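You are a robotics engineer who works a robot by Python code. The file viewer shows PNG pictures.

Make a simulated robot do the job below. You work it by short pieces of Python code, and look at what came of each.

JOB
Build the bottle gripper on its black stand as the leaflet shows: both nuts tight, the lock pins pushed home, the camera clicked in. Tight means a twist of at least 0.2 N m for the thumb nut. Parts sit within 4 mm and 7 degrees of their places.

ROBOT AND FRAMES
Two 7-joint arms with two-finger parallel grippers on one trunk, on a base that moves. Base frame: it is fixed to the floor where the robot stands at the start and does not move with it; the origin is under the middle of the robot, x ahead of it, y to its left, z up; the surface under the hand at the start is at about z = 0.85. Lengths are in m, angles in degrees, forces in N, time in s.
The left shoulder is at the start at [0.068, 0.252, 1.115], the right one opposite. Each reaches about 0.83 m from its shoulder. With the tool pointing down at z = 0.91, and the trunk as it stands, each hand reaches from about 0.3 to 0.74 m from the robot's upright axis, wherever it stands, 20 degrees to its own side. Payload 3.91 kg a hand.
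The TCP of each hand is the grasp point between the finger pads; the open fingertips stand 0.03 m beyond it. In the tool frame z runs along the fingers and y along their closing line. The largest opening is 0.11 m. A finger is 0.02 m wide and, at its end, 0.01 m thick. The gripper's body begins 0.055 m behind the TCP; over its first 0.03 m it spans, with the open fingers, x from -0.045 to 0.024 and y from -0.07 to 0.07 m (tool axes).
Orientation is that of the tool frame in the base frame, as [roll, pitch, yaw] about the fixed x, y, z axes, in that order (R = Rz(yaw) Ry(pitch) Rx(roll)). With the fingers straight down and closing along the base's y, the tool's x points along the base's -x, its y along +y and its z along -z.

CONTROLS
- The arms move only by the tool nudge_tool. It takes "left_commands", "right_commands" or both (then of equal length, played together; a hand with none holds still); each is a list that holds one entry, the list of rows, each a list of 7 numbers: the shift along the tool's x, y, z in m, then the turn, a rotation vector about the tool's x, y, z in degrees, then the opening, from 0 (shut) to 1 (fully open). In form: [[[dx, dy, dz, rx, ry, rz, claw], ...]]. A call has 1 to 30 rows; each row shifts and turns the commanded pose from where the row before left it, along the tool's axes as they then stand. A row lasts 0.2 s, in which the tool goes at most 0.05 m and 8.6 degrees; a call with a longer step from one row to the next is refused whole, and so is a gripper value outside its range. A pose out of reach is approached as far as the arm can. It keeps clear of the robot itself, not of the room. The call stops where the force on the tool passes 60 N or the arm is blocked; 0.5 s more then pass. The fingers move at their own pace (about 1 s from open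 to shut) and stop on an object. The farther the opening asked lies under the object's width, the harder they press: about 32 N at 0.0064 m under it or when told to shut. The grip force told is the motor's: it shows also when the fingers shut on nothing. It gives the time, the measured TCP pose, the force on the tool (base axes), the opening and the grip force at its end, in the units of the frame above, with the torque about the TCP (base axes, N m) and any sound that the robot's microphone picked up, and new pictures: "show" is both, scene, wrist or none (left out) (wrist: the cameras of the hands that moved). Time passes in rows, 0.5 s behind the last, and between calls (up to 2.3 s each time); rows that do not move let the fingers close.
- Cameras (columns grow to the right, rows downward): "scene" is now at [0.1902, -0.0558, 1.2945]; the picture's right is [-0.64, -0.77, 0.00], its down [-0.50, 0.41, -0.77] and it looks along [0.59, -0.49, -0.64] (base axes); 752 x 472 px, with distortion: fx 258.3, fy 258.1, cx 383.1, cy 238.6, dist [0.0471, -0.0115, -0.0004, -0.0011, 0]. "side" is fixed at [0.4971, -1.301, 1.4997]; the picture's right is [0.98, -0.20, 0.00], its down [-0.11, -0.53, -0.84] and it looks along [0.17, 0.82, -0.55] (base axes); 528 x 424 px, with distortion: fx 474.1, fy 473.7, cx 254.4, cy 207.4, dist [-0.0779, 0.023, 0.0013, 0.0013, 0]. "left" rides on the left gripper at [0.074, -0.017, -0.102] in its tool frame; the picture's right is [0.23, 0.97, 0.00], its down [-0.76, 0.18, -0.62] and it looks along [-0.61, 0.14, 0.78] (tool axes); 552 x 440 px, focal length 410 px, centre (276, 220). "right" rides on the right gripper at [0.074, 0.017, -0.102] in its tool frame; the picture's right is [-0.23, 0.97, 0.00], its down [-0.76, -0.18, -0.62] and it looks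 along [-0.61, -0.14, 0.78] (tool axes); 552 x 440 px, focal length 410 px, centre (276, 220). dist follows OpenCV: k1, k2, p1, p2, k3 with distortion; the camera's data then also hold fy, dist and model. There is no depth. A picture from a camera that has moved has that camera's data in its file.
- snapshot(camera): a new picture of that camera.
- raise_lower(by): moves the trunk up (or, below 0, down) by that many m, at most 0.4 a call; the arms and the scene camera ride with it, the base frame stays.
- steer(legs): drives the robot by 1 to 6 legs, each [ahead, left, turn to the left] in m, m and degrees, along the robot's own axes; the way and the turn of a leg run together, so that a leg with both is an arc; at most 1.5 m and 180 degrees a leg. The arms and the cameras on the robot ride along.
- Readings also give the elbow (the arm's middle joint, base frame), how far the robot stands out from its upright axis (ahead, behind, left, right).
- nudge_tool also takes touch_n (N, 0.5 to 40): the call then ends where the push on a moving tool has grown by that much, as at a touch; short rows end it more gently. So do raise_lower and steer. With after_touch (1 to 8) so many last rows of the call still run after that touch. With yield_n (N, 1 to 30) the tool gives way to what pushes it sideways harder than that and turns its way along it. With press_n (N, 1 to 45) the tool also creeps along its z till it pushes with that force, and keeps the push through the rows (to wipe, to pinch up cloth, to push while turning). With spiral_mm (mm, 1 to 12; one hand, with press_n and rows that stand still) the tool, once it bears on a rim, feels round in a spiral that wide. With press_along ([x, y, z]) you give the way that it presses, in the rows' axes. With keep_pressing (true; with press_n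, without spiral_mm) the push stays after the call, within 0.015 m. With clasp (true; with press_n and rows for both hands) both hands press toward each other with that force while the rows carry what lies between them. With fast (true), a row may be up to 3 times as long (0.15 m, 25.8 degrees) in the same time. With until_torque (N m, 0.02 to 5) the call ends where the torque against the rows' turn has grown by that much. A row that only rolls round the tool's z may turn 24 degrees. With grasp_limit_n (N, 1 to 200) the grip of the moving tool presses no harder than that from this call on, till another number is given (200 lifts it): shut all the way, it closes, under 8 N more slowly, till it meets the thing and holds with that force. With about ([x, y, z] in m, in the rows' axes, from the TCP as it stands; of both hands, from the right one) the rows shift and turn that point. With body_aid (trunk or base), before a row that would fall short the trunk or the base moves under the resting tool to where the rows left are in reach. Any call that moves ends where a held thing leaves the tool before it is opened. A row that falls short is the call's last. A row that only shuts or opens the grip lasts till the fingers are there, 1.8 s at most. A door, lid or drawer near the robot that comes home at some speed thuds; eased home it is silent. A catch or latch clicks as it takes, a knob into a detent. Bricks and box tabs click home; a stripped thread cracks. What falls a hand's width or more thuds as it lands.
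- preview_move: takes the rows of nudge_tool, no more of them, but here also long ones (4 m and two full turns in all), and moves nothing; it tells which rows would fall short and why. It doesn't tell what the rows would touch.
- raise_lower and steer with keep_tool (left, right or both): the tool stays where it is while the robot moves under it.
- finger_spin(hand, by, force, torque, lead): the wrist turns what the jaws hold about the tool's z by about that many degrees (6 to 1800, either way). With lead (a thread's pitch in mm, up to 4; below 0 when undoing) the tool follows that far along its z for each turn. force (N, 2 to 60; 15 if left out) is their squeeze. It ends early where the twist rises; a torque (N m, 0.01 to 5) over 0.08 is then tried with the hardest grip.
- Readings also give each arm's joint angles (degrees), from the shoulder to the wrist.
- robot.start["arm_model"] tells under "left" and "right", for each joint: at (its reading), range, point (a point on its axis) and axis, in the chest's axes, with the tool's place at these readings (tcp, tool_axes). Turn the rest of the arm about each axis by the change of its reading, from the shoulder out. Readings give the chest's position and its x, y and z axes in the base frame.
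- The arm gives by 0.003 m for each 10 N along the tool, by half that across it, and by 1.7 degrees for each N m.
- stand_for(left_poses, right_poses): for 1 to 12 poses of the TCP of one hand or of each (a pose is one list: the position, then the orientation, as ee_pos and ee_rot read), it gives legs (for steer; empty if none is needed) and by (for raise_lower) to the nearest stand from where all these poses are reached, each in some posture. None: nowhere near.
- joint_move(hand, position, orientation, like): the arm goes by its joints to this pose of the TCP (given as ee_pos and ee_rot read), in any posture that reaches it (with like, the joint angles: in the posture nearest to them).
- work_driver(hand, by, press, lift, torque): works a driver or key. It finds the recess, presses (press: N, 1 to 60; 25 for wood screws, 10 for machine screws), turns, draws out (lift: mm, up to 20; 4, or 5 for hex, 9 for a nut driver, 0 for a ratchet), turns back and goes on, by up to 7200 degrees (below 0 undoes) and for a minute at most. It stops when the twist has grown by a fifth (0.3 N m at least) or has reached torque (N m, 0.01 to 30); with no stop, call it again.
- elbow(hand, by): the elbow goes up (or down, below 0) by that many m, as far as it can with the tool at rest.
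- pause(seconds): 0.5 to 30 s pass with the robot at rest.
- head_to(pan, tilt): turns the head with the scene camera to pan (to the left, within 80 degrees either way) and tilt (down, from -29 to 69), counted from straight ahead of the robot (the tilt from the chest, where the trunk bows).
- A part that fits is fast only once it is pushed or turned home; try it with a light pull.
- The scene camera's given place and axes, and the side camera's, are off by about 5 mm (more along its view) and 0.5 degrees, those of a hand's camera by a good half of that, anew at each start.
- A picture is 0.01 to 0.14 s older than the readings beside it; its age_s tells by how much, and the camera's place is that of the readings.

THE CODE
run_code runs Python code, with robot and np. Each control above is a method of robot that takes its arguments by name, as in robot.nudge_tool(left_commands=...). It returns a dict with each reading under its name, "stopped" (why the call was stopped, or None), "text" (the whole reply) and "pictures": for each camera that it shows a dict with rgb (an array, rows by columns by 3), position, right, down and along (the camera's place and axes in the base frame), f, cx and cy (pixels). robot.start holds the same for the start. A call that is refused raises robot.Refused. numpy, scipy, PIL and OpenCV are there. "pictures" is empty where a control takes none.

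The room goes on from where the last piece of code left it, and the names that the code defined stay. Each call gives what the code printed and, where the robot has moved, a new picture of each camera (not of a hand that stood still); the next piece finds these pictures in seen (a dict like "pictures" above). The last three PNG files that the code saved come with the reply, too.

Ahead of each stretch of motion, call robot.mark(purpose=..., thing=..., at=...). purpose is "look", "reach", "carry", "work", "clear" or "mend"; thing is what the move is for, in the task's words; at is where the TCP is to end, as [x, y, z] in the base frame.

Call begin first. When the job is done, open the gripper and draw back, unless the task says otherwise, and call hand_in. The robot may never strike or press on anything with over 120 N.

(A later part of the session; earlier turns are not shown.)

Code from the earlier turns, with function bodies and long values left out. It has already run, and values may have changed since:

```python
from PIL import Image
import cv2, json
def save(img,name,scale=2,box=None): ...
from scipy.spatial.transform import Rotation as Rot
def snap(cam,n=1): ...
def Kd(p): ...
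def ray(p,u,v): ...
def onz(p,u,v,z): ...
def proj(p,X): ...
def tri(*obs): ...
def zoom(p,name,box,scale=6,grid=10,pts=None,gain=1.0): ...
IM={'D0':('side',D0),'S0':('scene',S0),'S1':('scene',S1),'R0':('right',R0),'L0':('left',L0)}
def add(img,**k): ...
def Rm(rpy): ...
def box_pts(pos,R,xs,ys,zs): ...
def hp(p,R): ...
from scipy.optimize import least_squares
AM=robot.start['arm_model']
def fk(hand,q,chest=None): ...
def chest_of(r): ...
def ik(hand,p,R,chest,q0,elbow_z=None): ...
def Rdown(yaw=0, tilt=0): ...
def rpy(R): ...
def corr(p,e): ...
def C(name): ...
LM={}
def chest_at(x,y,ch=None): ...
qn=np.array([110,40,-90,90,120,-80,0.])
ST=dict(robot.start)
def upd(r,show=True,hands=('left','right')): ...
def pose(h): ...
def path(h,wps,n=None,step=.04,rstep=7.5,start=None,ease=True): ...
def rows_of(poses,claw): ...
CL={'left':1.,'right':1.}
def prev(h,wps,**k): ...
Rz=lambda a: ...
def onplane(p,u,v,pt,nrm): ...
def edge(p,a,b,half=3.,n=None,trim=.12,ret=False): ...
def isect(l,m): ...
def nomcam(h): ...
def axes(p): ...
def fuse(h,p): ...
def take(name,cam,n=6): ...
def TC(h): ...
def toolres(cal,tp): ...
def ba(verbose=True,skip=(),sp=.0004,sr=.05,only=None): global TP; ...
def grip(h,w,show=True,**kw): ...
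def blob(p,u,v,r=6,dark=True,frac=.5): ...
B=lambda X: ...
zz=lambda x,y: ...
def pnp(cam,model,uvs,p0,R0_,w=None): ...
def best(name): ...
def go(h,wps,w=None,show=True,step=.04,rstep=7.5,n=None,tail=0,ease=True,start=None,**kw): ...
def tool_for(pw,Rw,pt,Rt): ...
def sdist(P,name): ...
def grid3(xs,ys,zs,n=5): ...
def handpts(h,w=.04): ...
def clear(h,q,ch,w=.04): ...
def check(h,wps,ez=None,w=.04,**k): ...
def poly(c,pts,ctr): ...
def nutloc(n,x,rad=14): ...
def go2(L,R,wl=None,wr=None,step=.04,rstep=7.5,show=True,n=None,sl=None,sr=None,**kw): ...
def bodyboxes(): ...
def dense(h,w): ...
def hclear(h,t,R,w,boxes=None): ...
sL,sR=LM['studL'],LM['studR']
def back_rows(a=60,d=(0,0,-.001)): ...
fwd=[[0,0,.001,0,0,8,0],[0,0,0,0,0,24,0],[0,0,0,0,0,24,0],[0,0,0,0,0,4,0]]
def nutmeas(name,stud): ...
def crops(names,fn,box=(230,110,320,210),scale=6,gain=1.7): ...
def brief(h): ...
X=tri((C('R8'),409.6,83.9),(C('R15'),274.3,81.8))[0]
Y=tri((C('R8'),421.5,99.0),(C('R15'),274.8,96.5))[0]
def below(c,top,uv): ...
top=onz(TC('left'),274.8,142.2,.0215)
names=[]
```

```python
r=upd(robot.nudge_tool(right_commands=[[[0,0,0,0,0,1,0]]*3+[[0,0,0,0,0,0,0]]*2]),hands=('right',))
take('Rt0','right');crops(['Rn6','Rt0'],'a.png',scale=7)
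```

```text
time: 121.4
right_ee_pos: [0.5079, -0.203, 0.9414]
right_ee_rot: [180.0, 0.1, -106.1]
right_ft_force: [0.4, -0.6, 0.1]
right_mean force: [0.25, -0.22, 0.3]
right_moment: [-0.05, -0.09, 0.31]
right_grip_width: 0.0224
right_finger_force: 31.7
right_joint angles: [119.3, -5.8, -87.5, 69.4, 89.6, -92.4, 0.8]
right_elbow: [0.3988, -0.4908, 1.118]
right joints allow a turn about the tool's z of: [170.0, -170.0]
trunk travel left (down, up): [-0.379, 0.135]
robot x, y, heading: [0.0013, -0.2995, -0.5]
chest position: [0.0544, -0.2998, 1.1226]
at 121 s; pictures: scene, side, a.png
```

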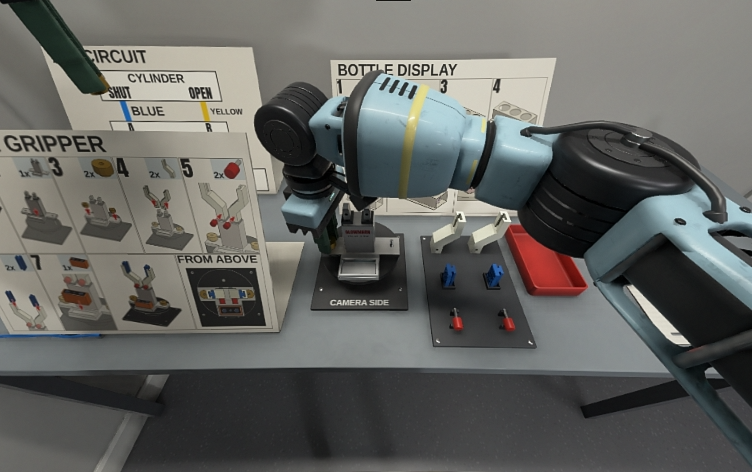

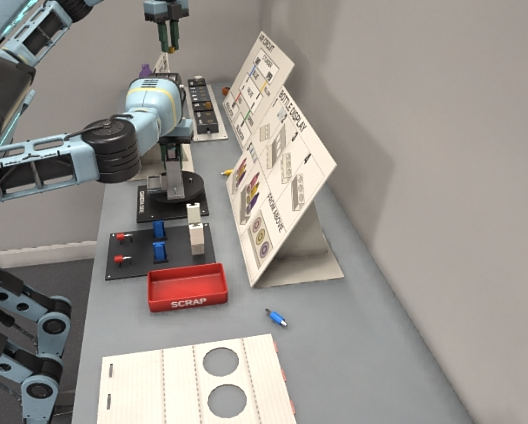

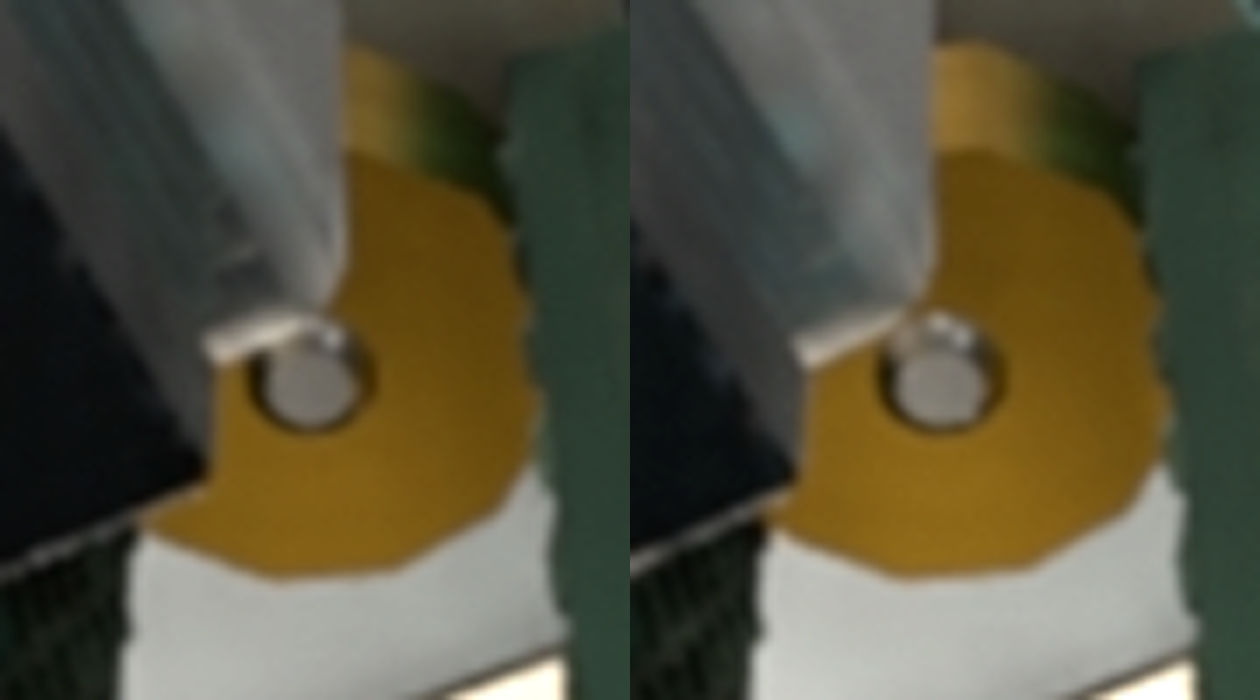

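```python
r=upd(robot.nudge_tool(right_commands=[[[0,0,0,0,0,1,0]]*2+[[0,0,0,0,0,0,0]]*2]),hands=('right',))
take('Rt1','right');crops(['Rt0','Rt1'],'a.png',scale=7)
```

```text
time: 122.3
right_ee_pos: [0.508, -0.203, 0.9414]
right_ee_rot: [-179.9, 0.1, -108.0]
right_ft_force: [0.1, -0.9, 0.2]
right_mean force: [0.27, 0.2, 0.51]
right_moment: [-0.06, -0.12, 0.38]
right_grip_width: 0.0224
right_finger_force: 32.1
right_joint angles: [119.2, -5.8, -87.4, 69.4, 89.5, -92.5, 2.8]
right_elbow: [0.3988, -0.4908, 1.118]
right joints allow a turn about the tool's z of: [170.0, -170.0]
trunk travel left (down, up): [-0.379, 0.135]
robot x, y, heading: [0.0013, -0.2995, -0.5]
chest position: [0.0544, -0.2998, 1.1226]
at 122 s; pictures: scene, side, a.png
```

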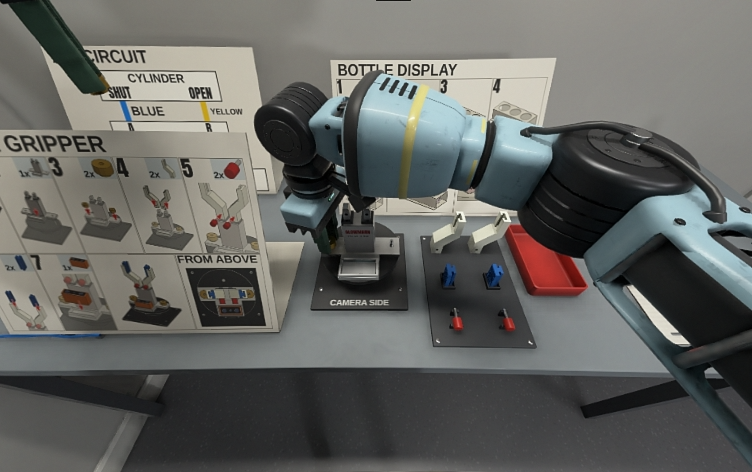

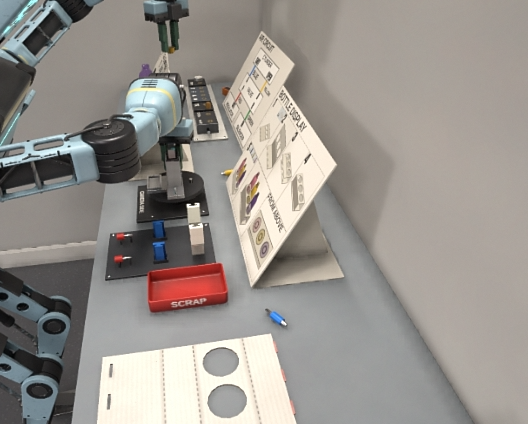

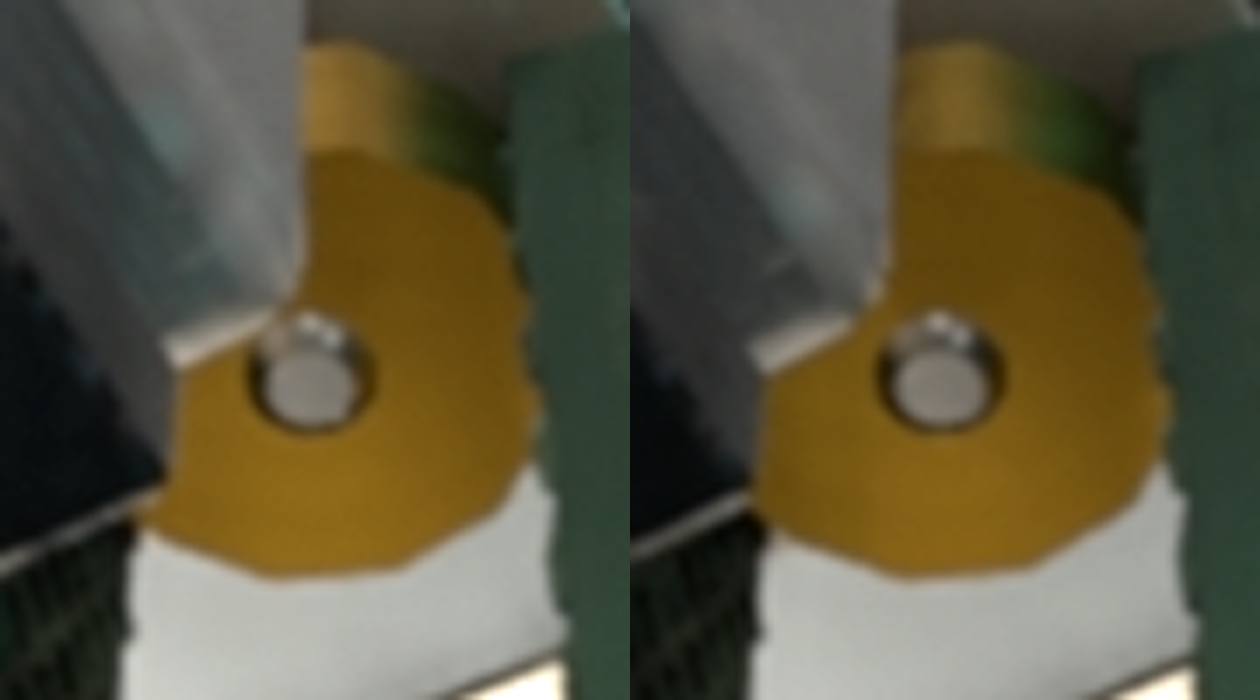

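```python
robot.mark(purpose="clear",thing="thumb nut",at=[.49,-.53,1.03])
r=grip('right',.034,False);brief('right')
def ikn(hand,p,R,chest,q0):
    rg=np.array(AM[hand]['range'])
    def f(q):
        t,Rt,pts,_=fk(hand,q,chest)
        return [*(t-p)*100,*Rot.from_matrix(Rt@R.T).as_rotvec()*30,*(np.array(q)-q0)*0.0002,(q[2]+87.5)*.005]
    s=least_squares(f,np.clip(q0,rg[:,0]+.1,rg[:,1]-.1),bounds=(rg[:,0],rg[:,1]))
    t,Rt,pts,_=fk(hand,s.x,chest)
    return s.x.round(1),round(np.linalg.norm(t-p),4),pts
def check(h,wps,w=.04,ch=None,**k):
    q=np.array(ST[h+'_joint angles'],float);ch=ch or chest_of(ST);worst={};me=0
    for p,R in path(h,wps,**k)[1:]:
        q,e,pts=ikn(h,p,R,ch,q);me=max(me,e)
        for a,b in clear(h,q,ch,w).items(): worst[a]=min(worst.get(a,(9,)),b+(tuple(float(x) for x in p.round(3)),))
    print(q,me,pts[3].round(3),worst)
t,R=pose('right')
wr=[([t[0],t[1],1.03],R),([.508,-.225,1.065],Rdown(62)),([.503,-.33,1.07],Rdown(35)),([.49,-.53,1.03],Rdown(-20))]
wl=[([.512,-.17,1.19],Rdown(-57)),([.507,-.275,1.13],Rdown(-60)),([sR[0],sR[1],1.06],Rdown(-61)),([sR[0],sR[1],.997],Rdown(-61))]
check('right',wr);check('left',wl,w=.025)
print(len(path('right',wr)),len(path('left',wl)))
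for yaw in(-61,-121):
    q,e,pts=ikn('left',np.array([sR[0],sR[1],.941]),Rdown(yaw),chest_of(ST),qn);print(q,pts[3],clear('left',q,chest_of(ST)),hclear('left',np.array([sR[0],sR[1],.941]),Rdown(yaw),.033))
```

```text
122.9 [0.508, -0.203, 0.9414] [-180.0, 0.1, -108.7] F [0.1, -0.7, 0.3] M [0.01, 0.01, -0.01] 0.0343 0.1 None []
[131.1  46.8 -87.5 105.8 101.4 -98.7  79.6] 0 [ 0.311 -0.776  1.168] {'upper': (0.295, 'disp', (0.508, -0.203, 0.961)), 'elbow': (0.273, 'disp', (0.508, -0.203, 0.961)), 'fore': (0.032, 'grip', (0.508, -0.203, 0.961)), 'bulge': (0.079, 'grip', (0.508, -0.203, 0.961)), 'wrist': (0.014, 'grip', (0.508, -0.203, 0.961)), 'hand': (0.016, 'grip', (0.508, -0.203, 0.961))}
[126.5   9.5 -87.5  84.6  97.3 -94.5  15.1] 0 [ 0.404 -0.026  1.159] {'upper': (0.078, 'grip', (0.507, -0.315, 0.997)), 'elbow': (0.056, 'grip', (0.507, -0.315, 0.997)), 'fore': (0.048, 'grip', (0.507, -0.315, 0.997)), 'bulge': (0.034, 'grip', (0.507, -0.315, 0.997)), 'wrist': (0.127, 'grip', (0.507, -0.315, 0.997)), 'hand': (0.046, 'grip', (0.513, -0.161, 1.19))}
17 14
[119.2   9.8 -87.5  86.1  90.3 -92.6  15.7] [ 0.40737535 -0.02347971  1.1171624 ] {'upper': (0.054, 'grip'), 'elbow': (0.032, 'grip'), 'fore': (0.022, 'grip'), 'bulge': (0.012, 'grip'), 'wrist': (0.126, 'grip'), 'hand': (0.094, 'grip')} {'palm': (2.3, 143), 'box': (43.3, 191), 'cam': (43.4, 94), 'fing': (5.0, 165)}
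[119.2   9.8 -87.5  86.1  90.3 -92.6 -44.3] [ 0.40737482 -0.02347223  1.1171607 ] {'upper': (0.054, 'grip'), 'elbow': (0.032, 'grip'), 'fore': (0.022, 'grip'), 'bulge': (0.012, 'grip'), 'wrist': (0.126, 'grip'), 'hand': (0.072, 'grip')} {'palm': (2.3, 132), 'box': (43.3, 184), 'cam': (27.4, 71), 'fing': (1.6, 156)}
at 123 s; pictures: scene, right, side
```

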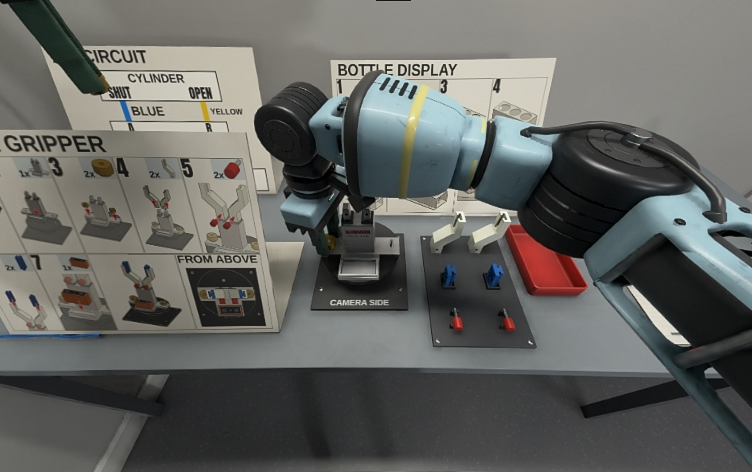

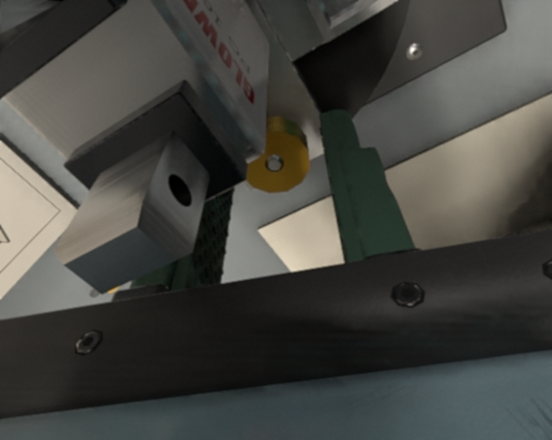

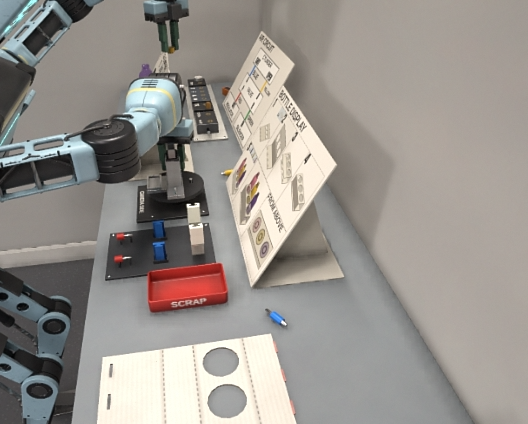

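```python
S6=take('S6','scene',1);D2=take('D2','side',1)
def overlay(name,h,fn):
    t,R,pts,ax=fk(h,ST[h+'_joint angles'],chest_of(ST));E,W=pts[3],pts[5];f=(E-W)/np.linalg.norm(E-W)
    a=np.cross(f,[0,0,1]);a/=np.linalg.norm(a);b=np.cross(f,a)
    img=cv2.resize(IM[name][1]['rgb'],None,fx=2,fy=2).copy()
    for s,rad in[(0,.0),(.075,.07),(.13,.07),(.19,.048),(.309,.06)]:
        P=[W+f*s+rad*(np.cos(x)*a+np.sin(x)*b) for x in np.linspace(0,6.29,40)]
        uv=(proj(C(name),P)*2).astype(np.int32);cv2.polylines(img,[uv],True,(255,0,255),1+3*(rad==0))
    Image.fromarray(img).save(fn)
overlay('S6','right','a.png');overlay('D2','right','b.png')
```

```text
at 123 s; pictures: a.png, b.png
```

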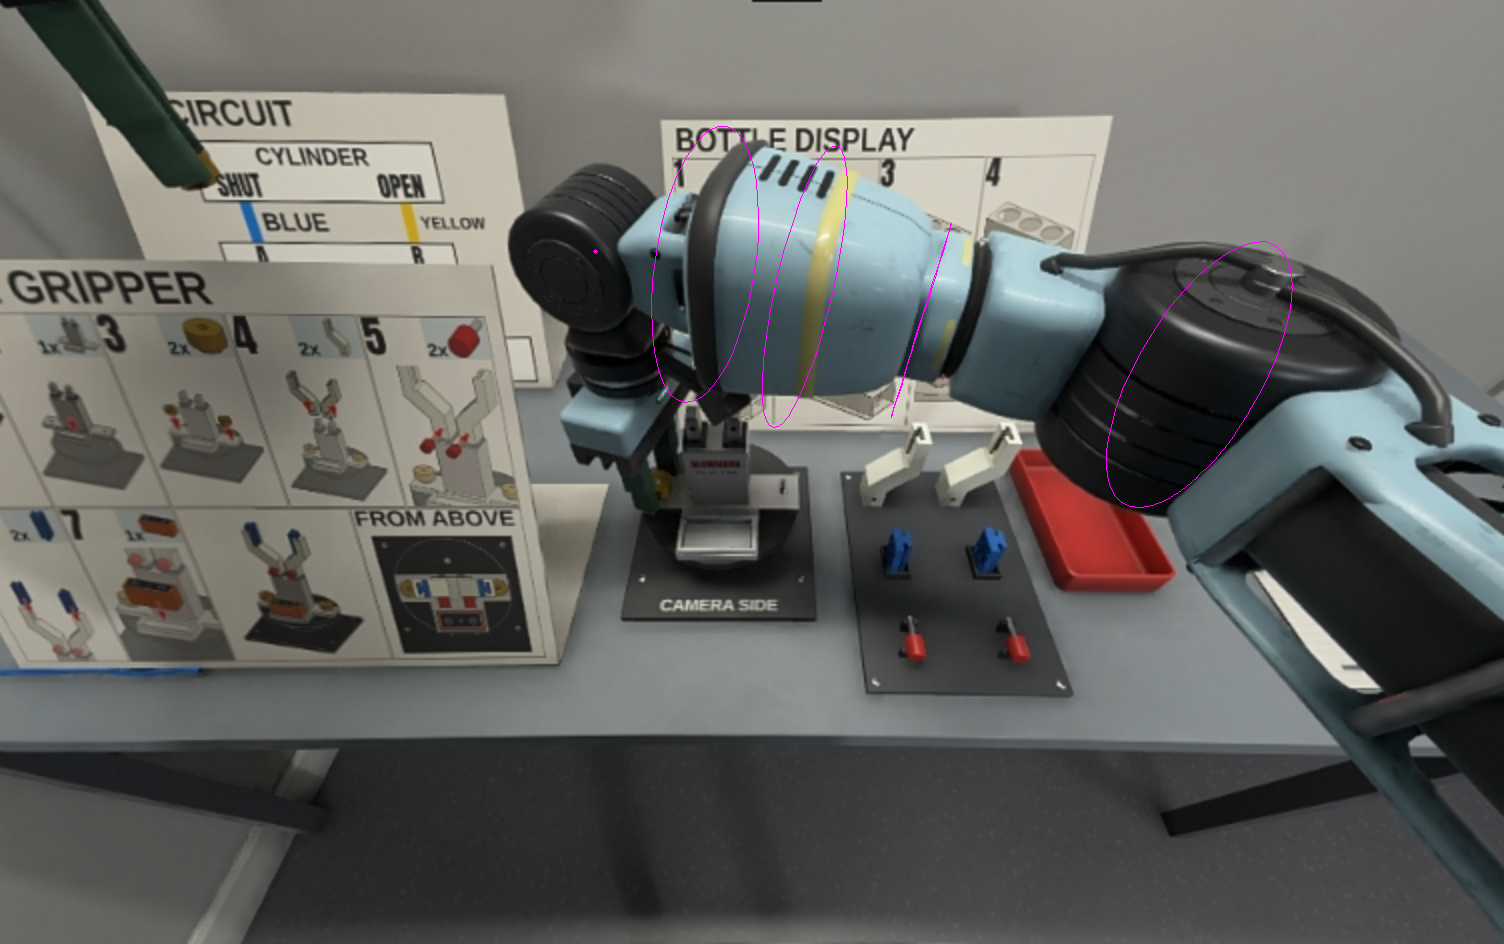

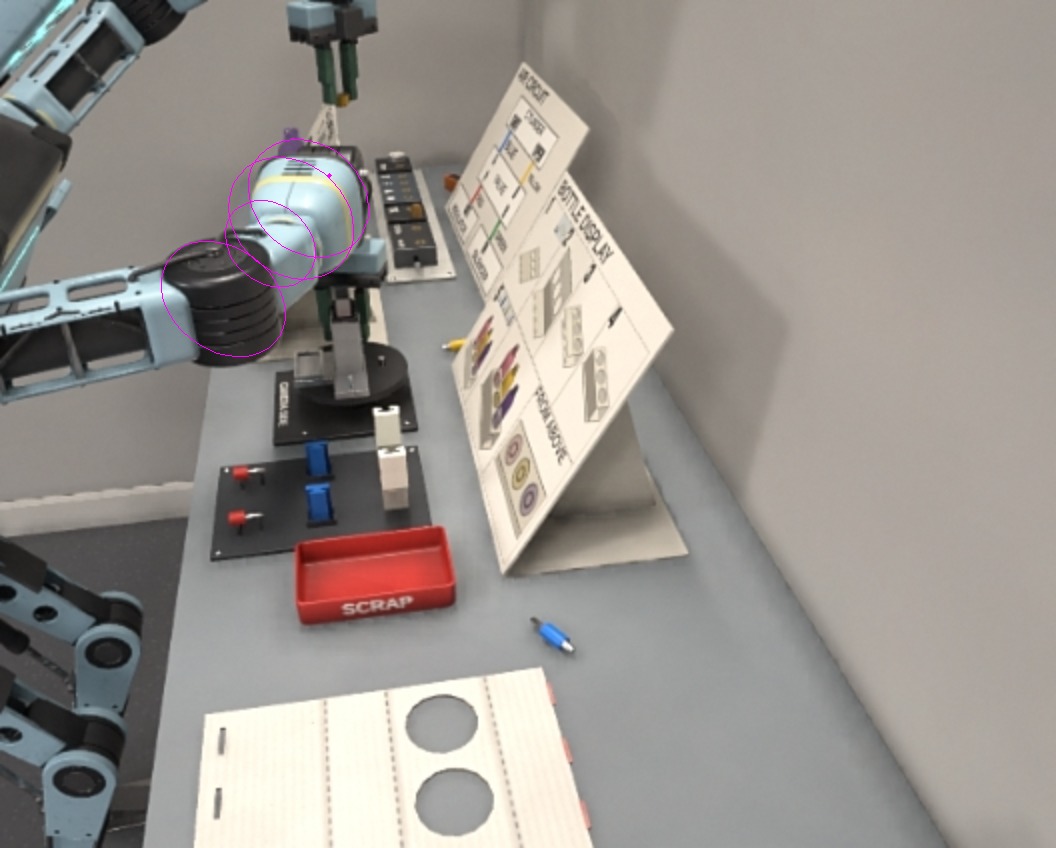

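```python
def both(a,b,da=0,db=0,show=True,**kw):
    a=[[0]*6+[a[0][6]]]*da+a;b=[[0]*6+[b[0][6]]]*db+b;n=max(len(a),len(b))
    a+=[[0]*6+[a[-1][6]]]*(n-len(a));b+=[[0]*6+[b[-1][6]]]*(n-len(b))
    return upd(robot.nudge_tool(left_commands=[a],right_commands=[b],**kw),show)
robot.mark(purpose="carry",thing="second thumb nut",at=[float(sR[0]),float(sR[1]),.947])
r=both(rows_of(path('left',wl),0.)+[[0]*7],rows_of(path('right',wr),CL['right']),da=9)
L9=take('L9','left');R20=take('R20','right')
zoom(L9,'a.png',(80,0,420,220),5,grid=20,gain=1.8,pts=proj(C('L9'),[LM[k] for k in('studR','dowel','sB','sD','tC','f1h')]))
zoom(R20,'b.png',(250,0,552,220),6,grid=20,gain=1.2,pts=proj(C('R20'),[LM[k] for k in('tC','f1h','f2h')]))
```

```text
time: 127.7
left_ee_pos: [0.5079, -0.3145, 0.9957]
left_ee_rot: [-179.6, 0.1, 119.2]
left_ft_force: [0.8, -0.4, -0.3]
left_moment: [-0.01, 0.0, -0.04]
left_grip_width: 0.0228
left_finger_force: 32.1
left_joint angles: [143.4, 6.9, -110.8, 84.7, 117.2, -76.3, 9.5]
left_elbow: [0.3805, -0.0388, 1.2455]
right_ee_pos: [0.4905, -0.5311, 1.0294]
right_ee_rot: [179.9, -0.1, 160.2]
right_ft_force: [-0.6, -0.3, -0.4]
right_moment: [0.0, -0.02, -0.01]
right_grip_width: 0.0343
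right_finger_force: 0.1
right_joint angles: [131.1, 47.0, -88.0, 105.9, 101.4, -98.2, 79.2]
right_elbow: [0.3093, -0.7754, 1.167]
left joints allow a turn about the tool's z of: [180.0, -180.0]
right joints allow a turn about the tool's z of: [90.0, -250.0]
trunk travel left (down, up): [-0.379, 0.135]
robot x, y, heading: [0.0013, -0.2995, -0.5]
chest position: [0.0544, -0.2988, 1.1244]
at 128 s; pictures: scene, right, left, side, a.png, b.png
```

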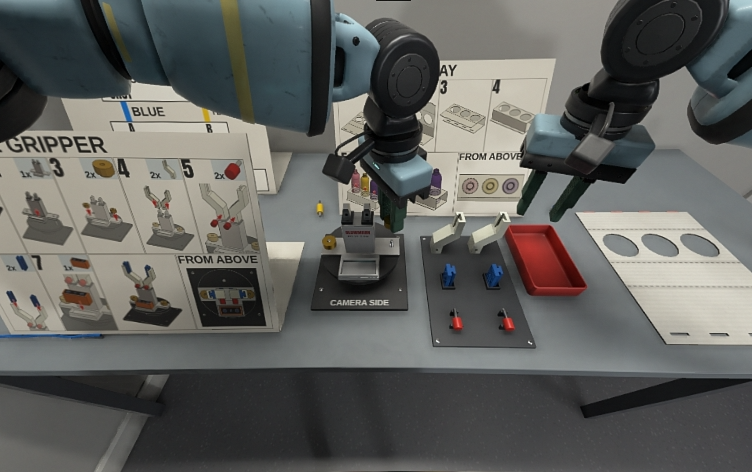

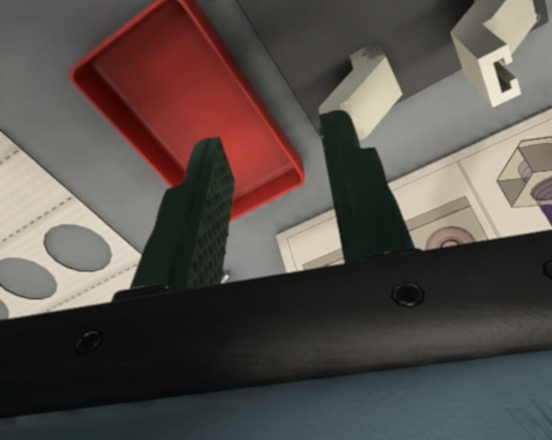

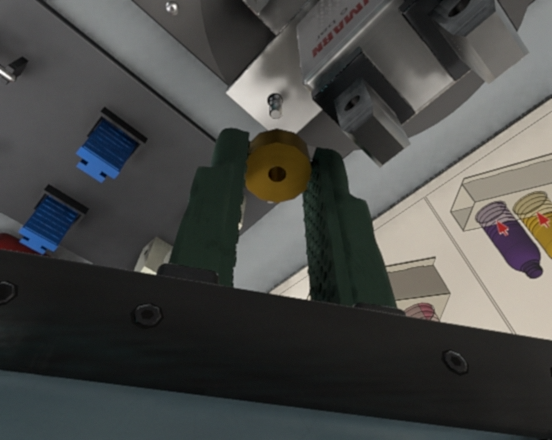

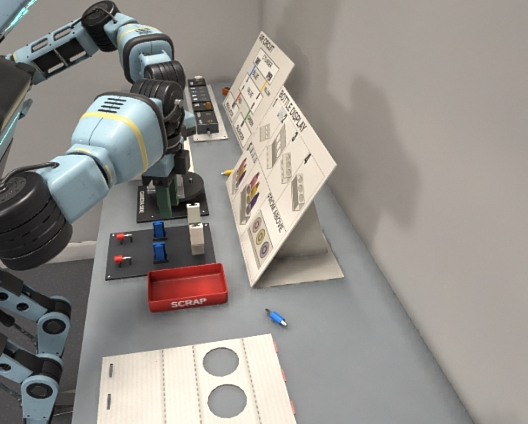

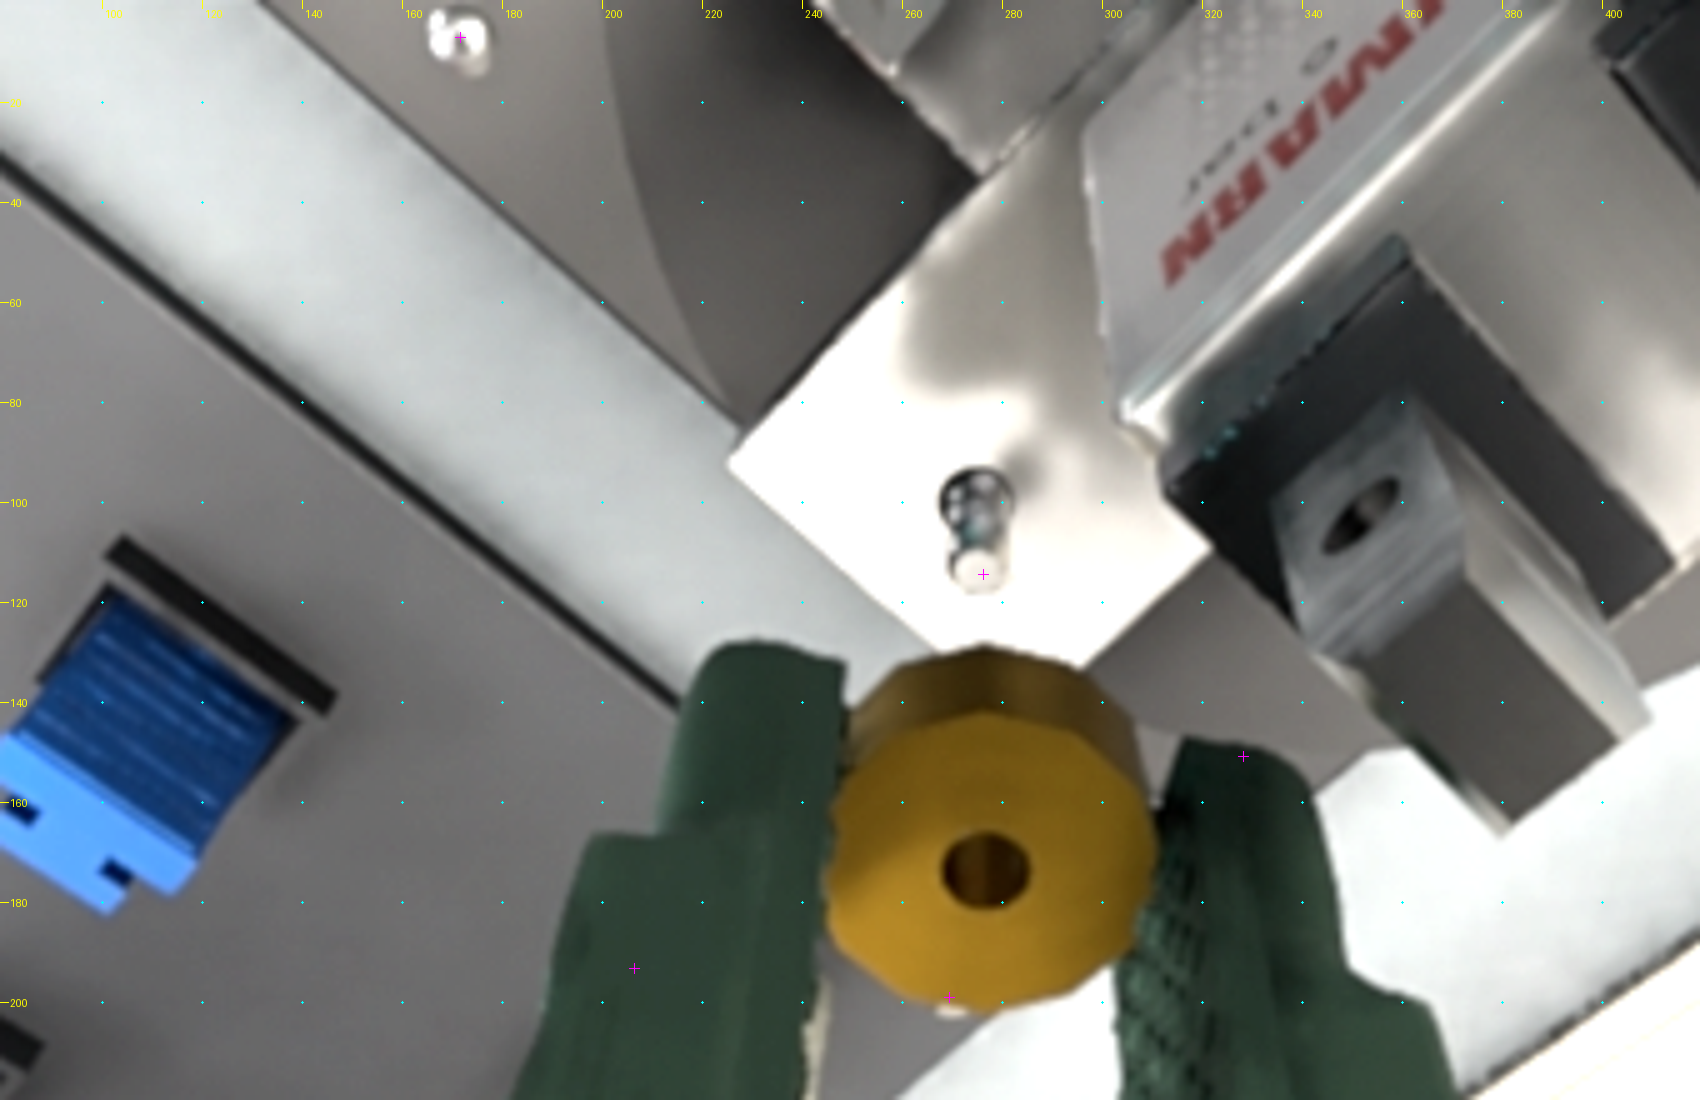

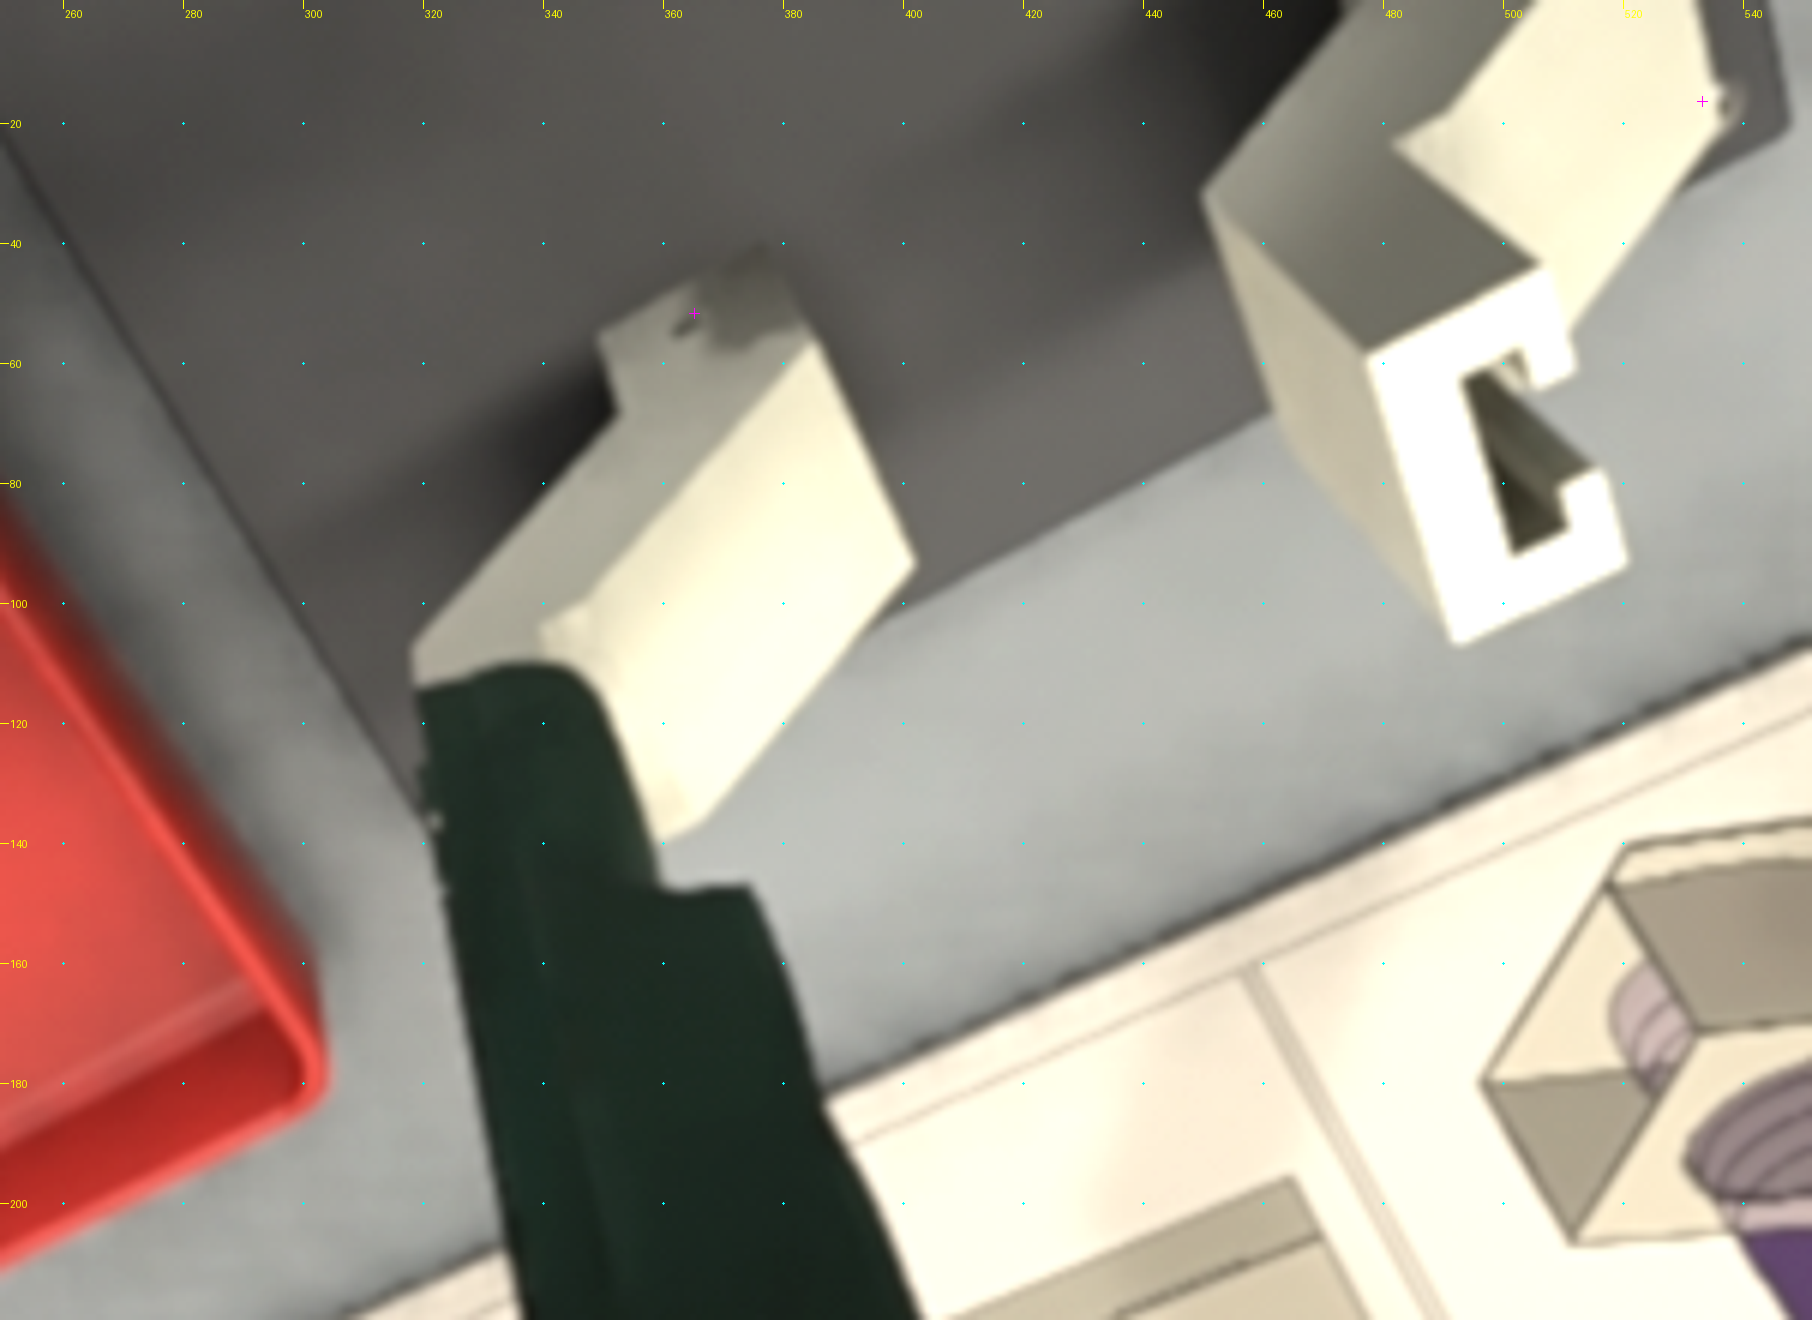

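```python
add('L9',studR=(275.3,113.5),sB=(171.5,7.9))
add('R20',f2h=(363.8,53.9))
ba(only=['studL','studR','f2h','f1h']);sL,sR=LM['studL'],LM['studR']
r=go('left',[([sR[0],sR[1],.961],Rdown(-61))],start='L9',step=.02,tail=1,show=False);brief('left')
L10=take('L10','left');s0=best('L10');print(s0[0],L10['fused'])
zoom(L10,'a.png',(80,0,480,240),4,grid=20,gain=1.5,pts=proj(C('L10'),[LM[k] for k in('studR','dowel','sB','sD','tC','f1h')]+[onz(C('L9'),351.7,102.5,.995)]))
```

```text
tool [ 0.1  0.3 -0.1 -0.1  0.1  0.3  0.4 -0.1 -0.2 -0.3 -0.   0.   0.2 -0.1
  0.2  0.  -0.1  0.   0.1 -0.5 -0.2 -0.3 -0.  -0.1 -0.1 -0.3  0.4  0.1] [  9.58  30.15   0.98  23.3   25.36 -64.05]
D0 {'studL': (0.1, 0.9)} [ 0.  0. -0.] [-0. -0.  0.]
S2 {'studL': (-1.0, -0.3)} [ 0.3  0.1 -0.1] [ 0.   -0.01 -0.01]
L9 {} [ 0.2  0.2 -0.1] [-0.    0.    0.01]
R20 {} [ 0.1 -0.2 -0.1] [0.02 0.01 0.  ]
scene [-0.8 -2.2  3.7] [ 0.34 -0.31  0.4 ] sd [0.9 1.  0.9]
side [ 2.8  1.5 -2.8] [-0.2  -0.28  0.07] sd [2.8 2.5 1.7]
left [-0.2 -0.6 -2.6] [ 0.31  0.04 -0.42] sd [0.2 0.4 0.7]
right [ 0.3  2.7 -0.2] [-0.14  0.11  0.11] sd [0.2 0.3 0.7]
studR [ 0.5067 -0.3154  0.9224] [0.4 0.3 0.9]
studL [ 0.5082 -0.2032  0.9235] [0.3 0.2 0.9]
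f1h [ 0.527  -0.4086  0.8671] [0.6 0.5 1.1]
f2h [ 0.5256 -0.4865  0.8674] [0.7 0.4 1.5]
128.7 [0.5065, -0.3149, 0.9611] [179.8, -0.2, 118.8] F [-0.2, -1.0, 0.0] M [0.04, -0.02, 0.01] 0.0228 31.7 None []
[ 0.50655251 -0.31497456  0.96118804] (array([ 0.5065, -0.3149,  0.9611]), array([ 0.50660502, -0.31504912,  0.96127608]))
at 129 s; pictures: scene, left, side, a.png
```

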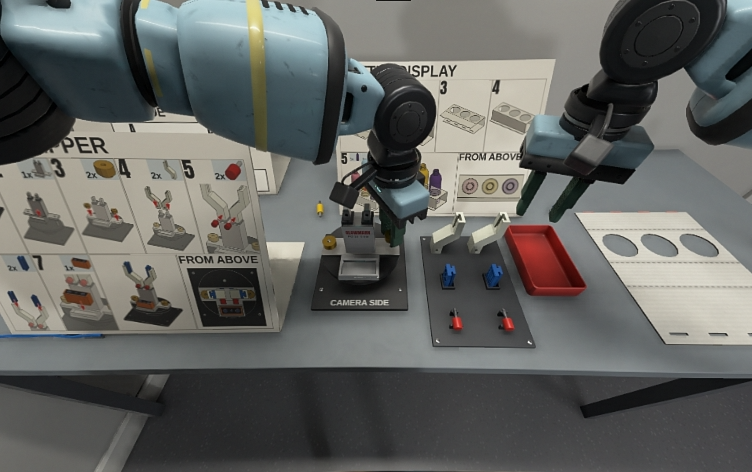

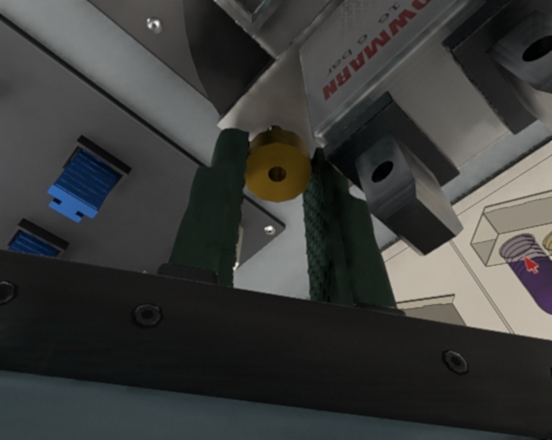

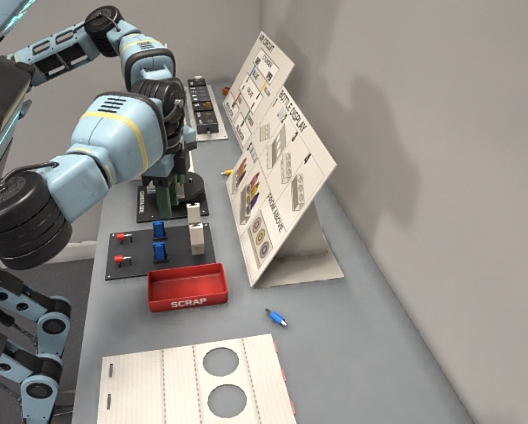

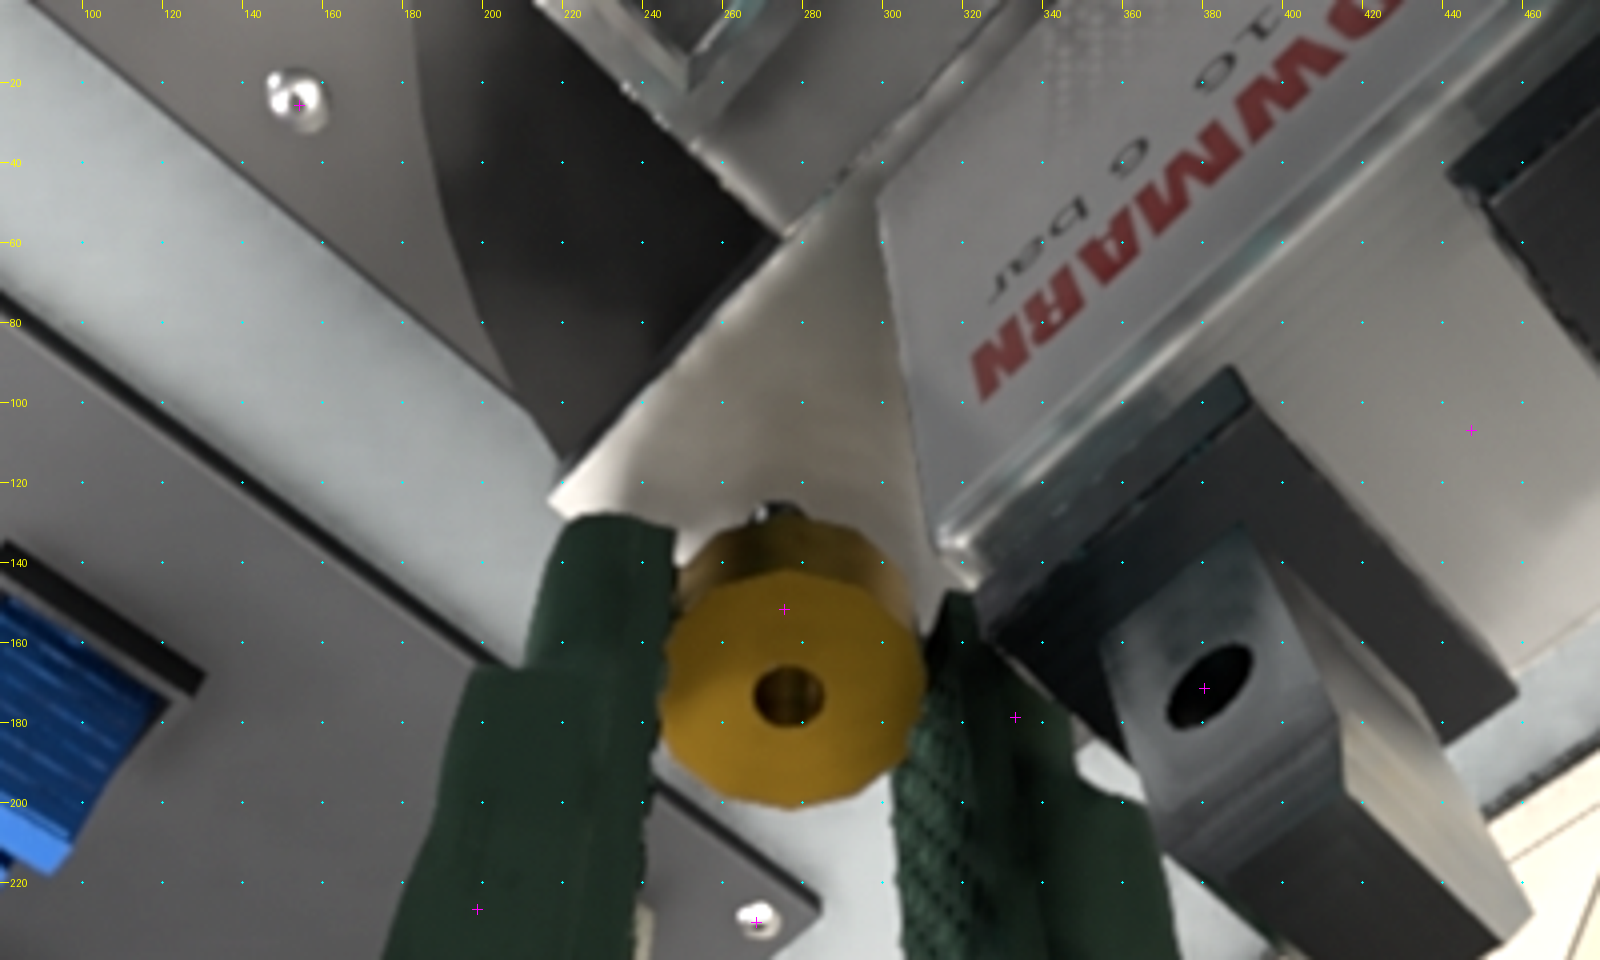

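```python
add('L10',tC=(269.3,229.5),sB=(154.0,24.8),tgR2=(382.3,171.3));add('L9',tgR2=(351.7,102.5))
ba(False);sL,sR=LM['studL'],LM['studR'];print(sR,LM['tgR2'],LM['tgL1'])
s0=best('L10');R=Rdown(-61);print(s0[0])
poses=[s0]+[(np.array([sR[0],sR[1],z]),R) for z in(.9605,.960,.958,.956,.954,.952,.950,.948,.946,.943)]
r=upd(robot.nudge_tool(left_commands=[rows_of(poses,0.)],touch_n=5),hands=('left',))
L11=take('L11','left');print(best('L11')[0],rpy(best('L11')[1]),clear('left',ST['left_joint angles'],chest_of(ST)))
crops(['L11'],'a.png',box=(230,120,320,220),scale=7)
```

```text
[ 0.50668072 -0.3153228   0.92234689] [ 0.49752007 -0.27485225  0.99680171] [ 0.49932039 -0.24339067  0.99498874]
[ 0.50671491 -0.31527606  0.96119322]
time: 131.2
left_ee_pos: [0.506, -0.3156, 0.9481]
left_ee_rot: [179.8, 0.0, 119.2]
left_ft_force: [0.4, -0.9, 0.8]
left_moment: [0.12, 0.05, -0.01]
left_grip_width: 0.0222
left_finger_force: 32.1
left_joint angles: [140.0, 6.0, -114.2, 86.2, 113.9, -71.1, 11.3]
left_elbow: [0.3861, -0.0469, 1.2249]
left joints allow a turn about the tool's z of: [180.0, -180.0]
trunk travel left (down, up): [-0.38, 0.134]
robot x, y, heading: [0.0014, -0.2995, -0.5]
chest position: [0.0533, -0.3003, 1.1258]
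stopped in row 10 (left hand): the force on the tool changed by as much as was asked; the commanded pose now lies on the row's line, as far along as the tool got
[ 0.50606713 -0.31582597  0.94829913] [179.85, 0.04, 119.2] {'upper': (0.128, 'grip'), 'elbow': (0.106, 'grip'), 'fore': (0.065, 'grip'), 'bulge': (0.044, 'grip'), 'wrist': (0.126, 'grip'), 'hand': (0.097, 'grip')}
at 131 s; pictures: scene, left, side, a.png
```

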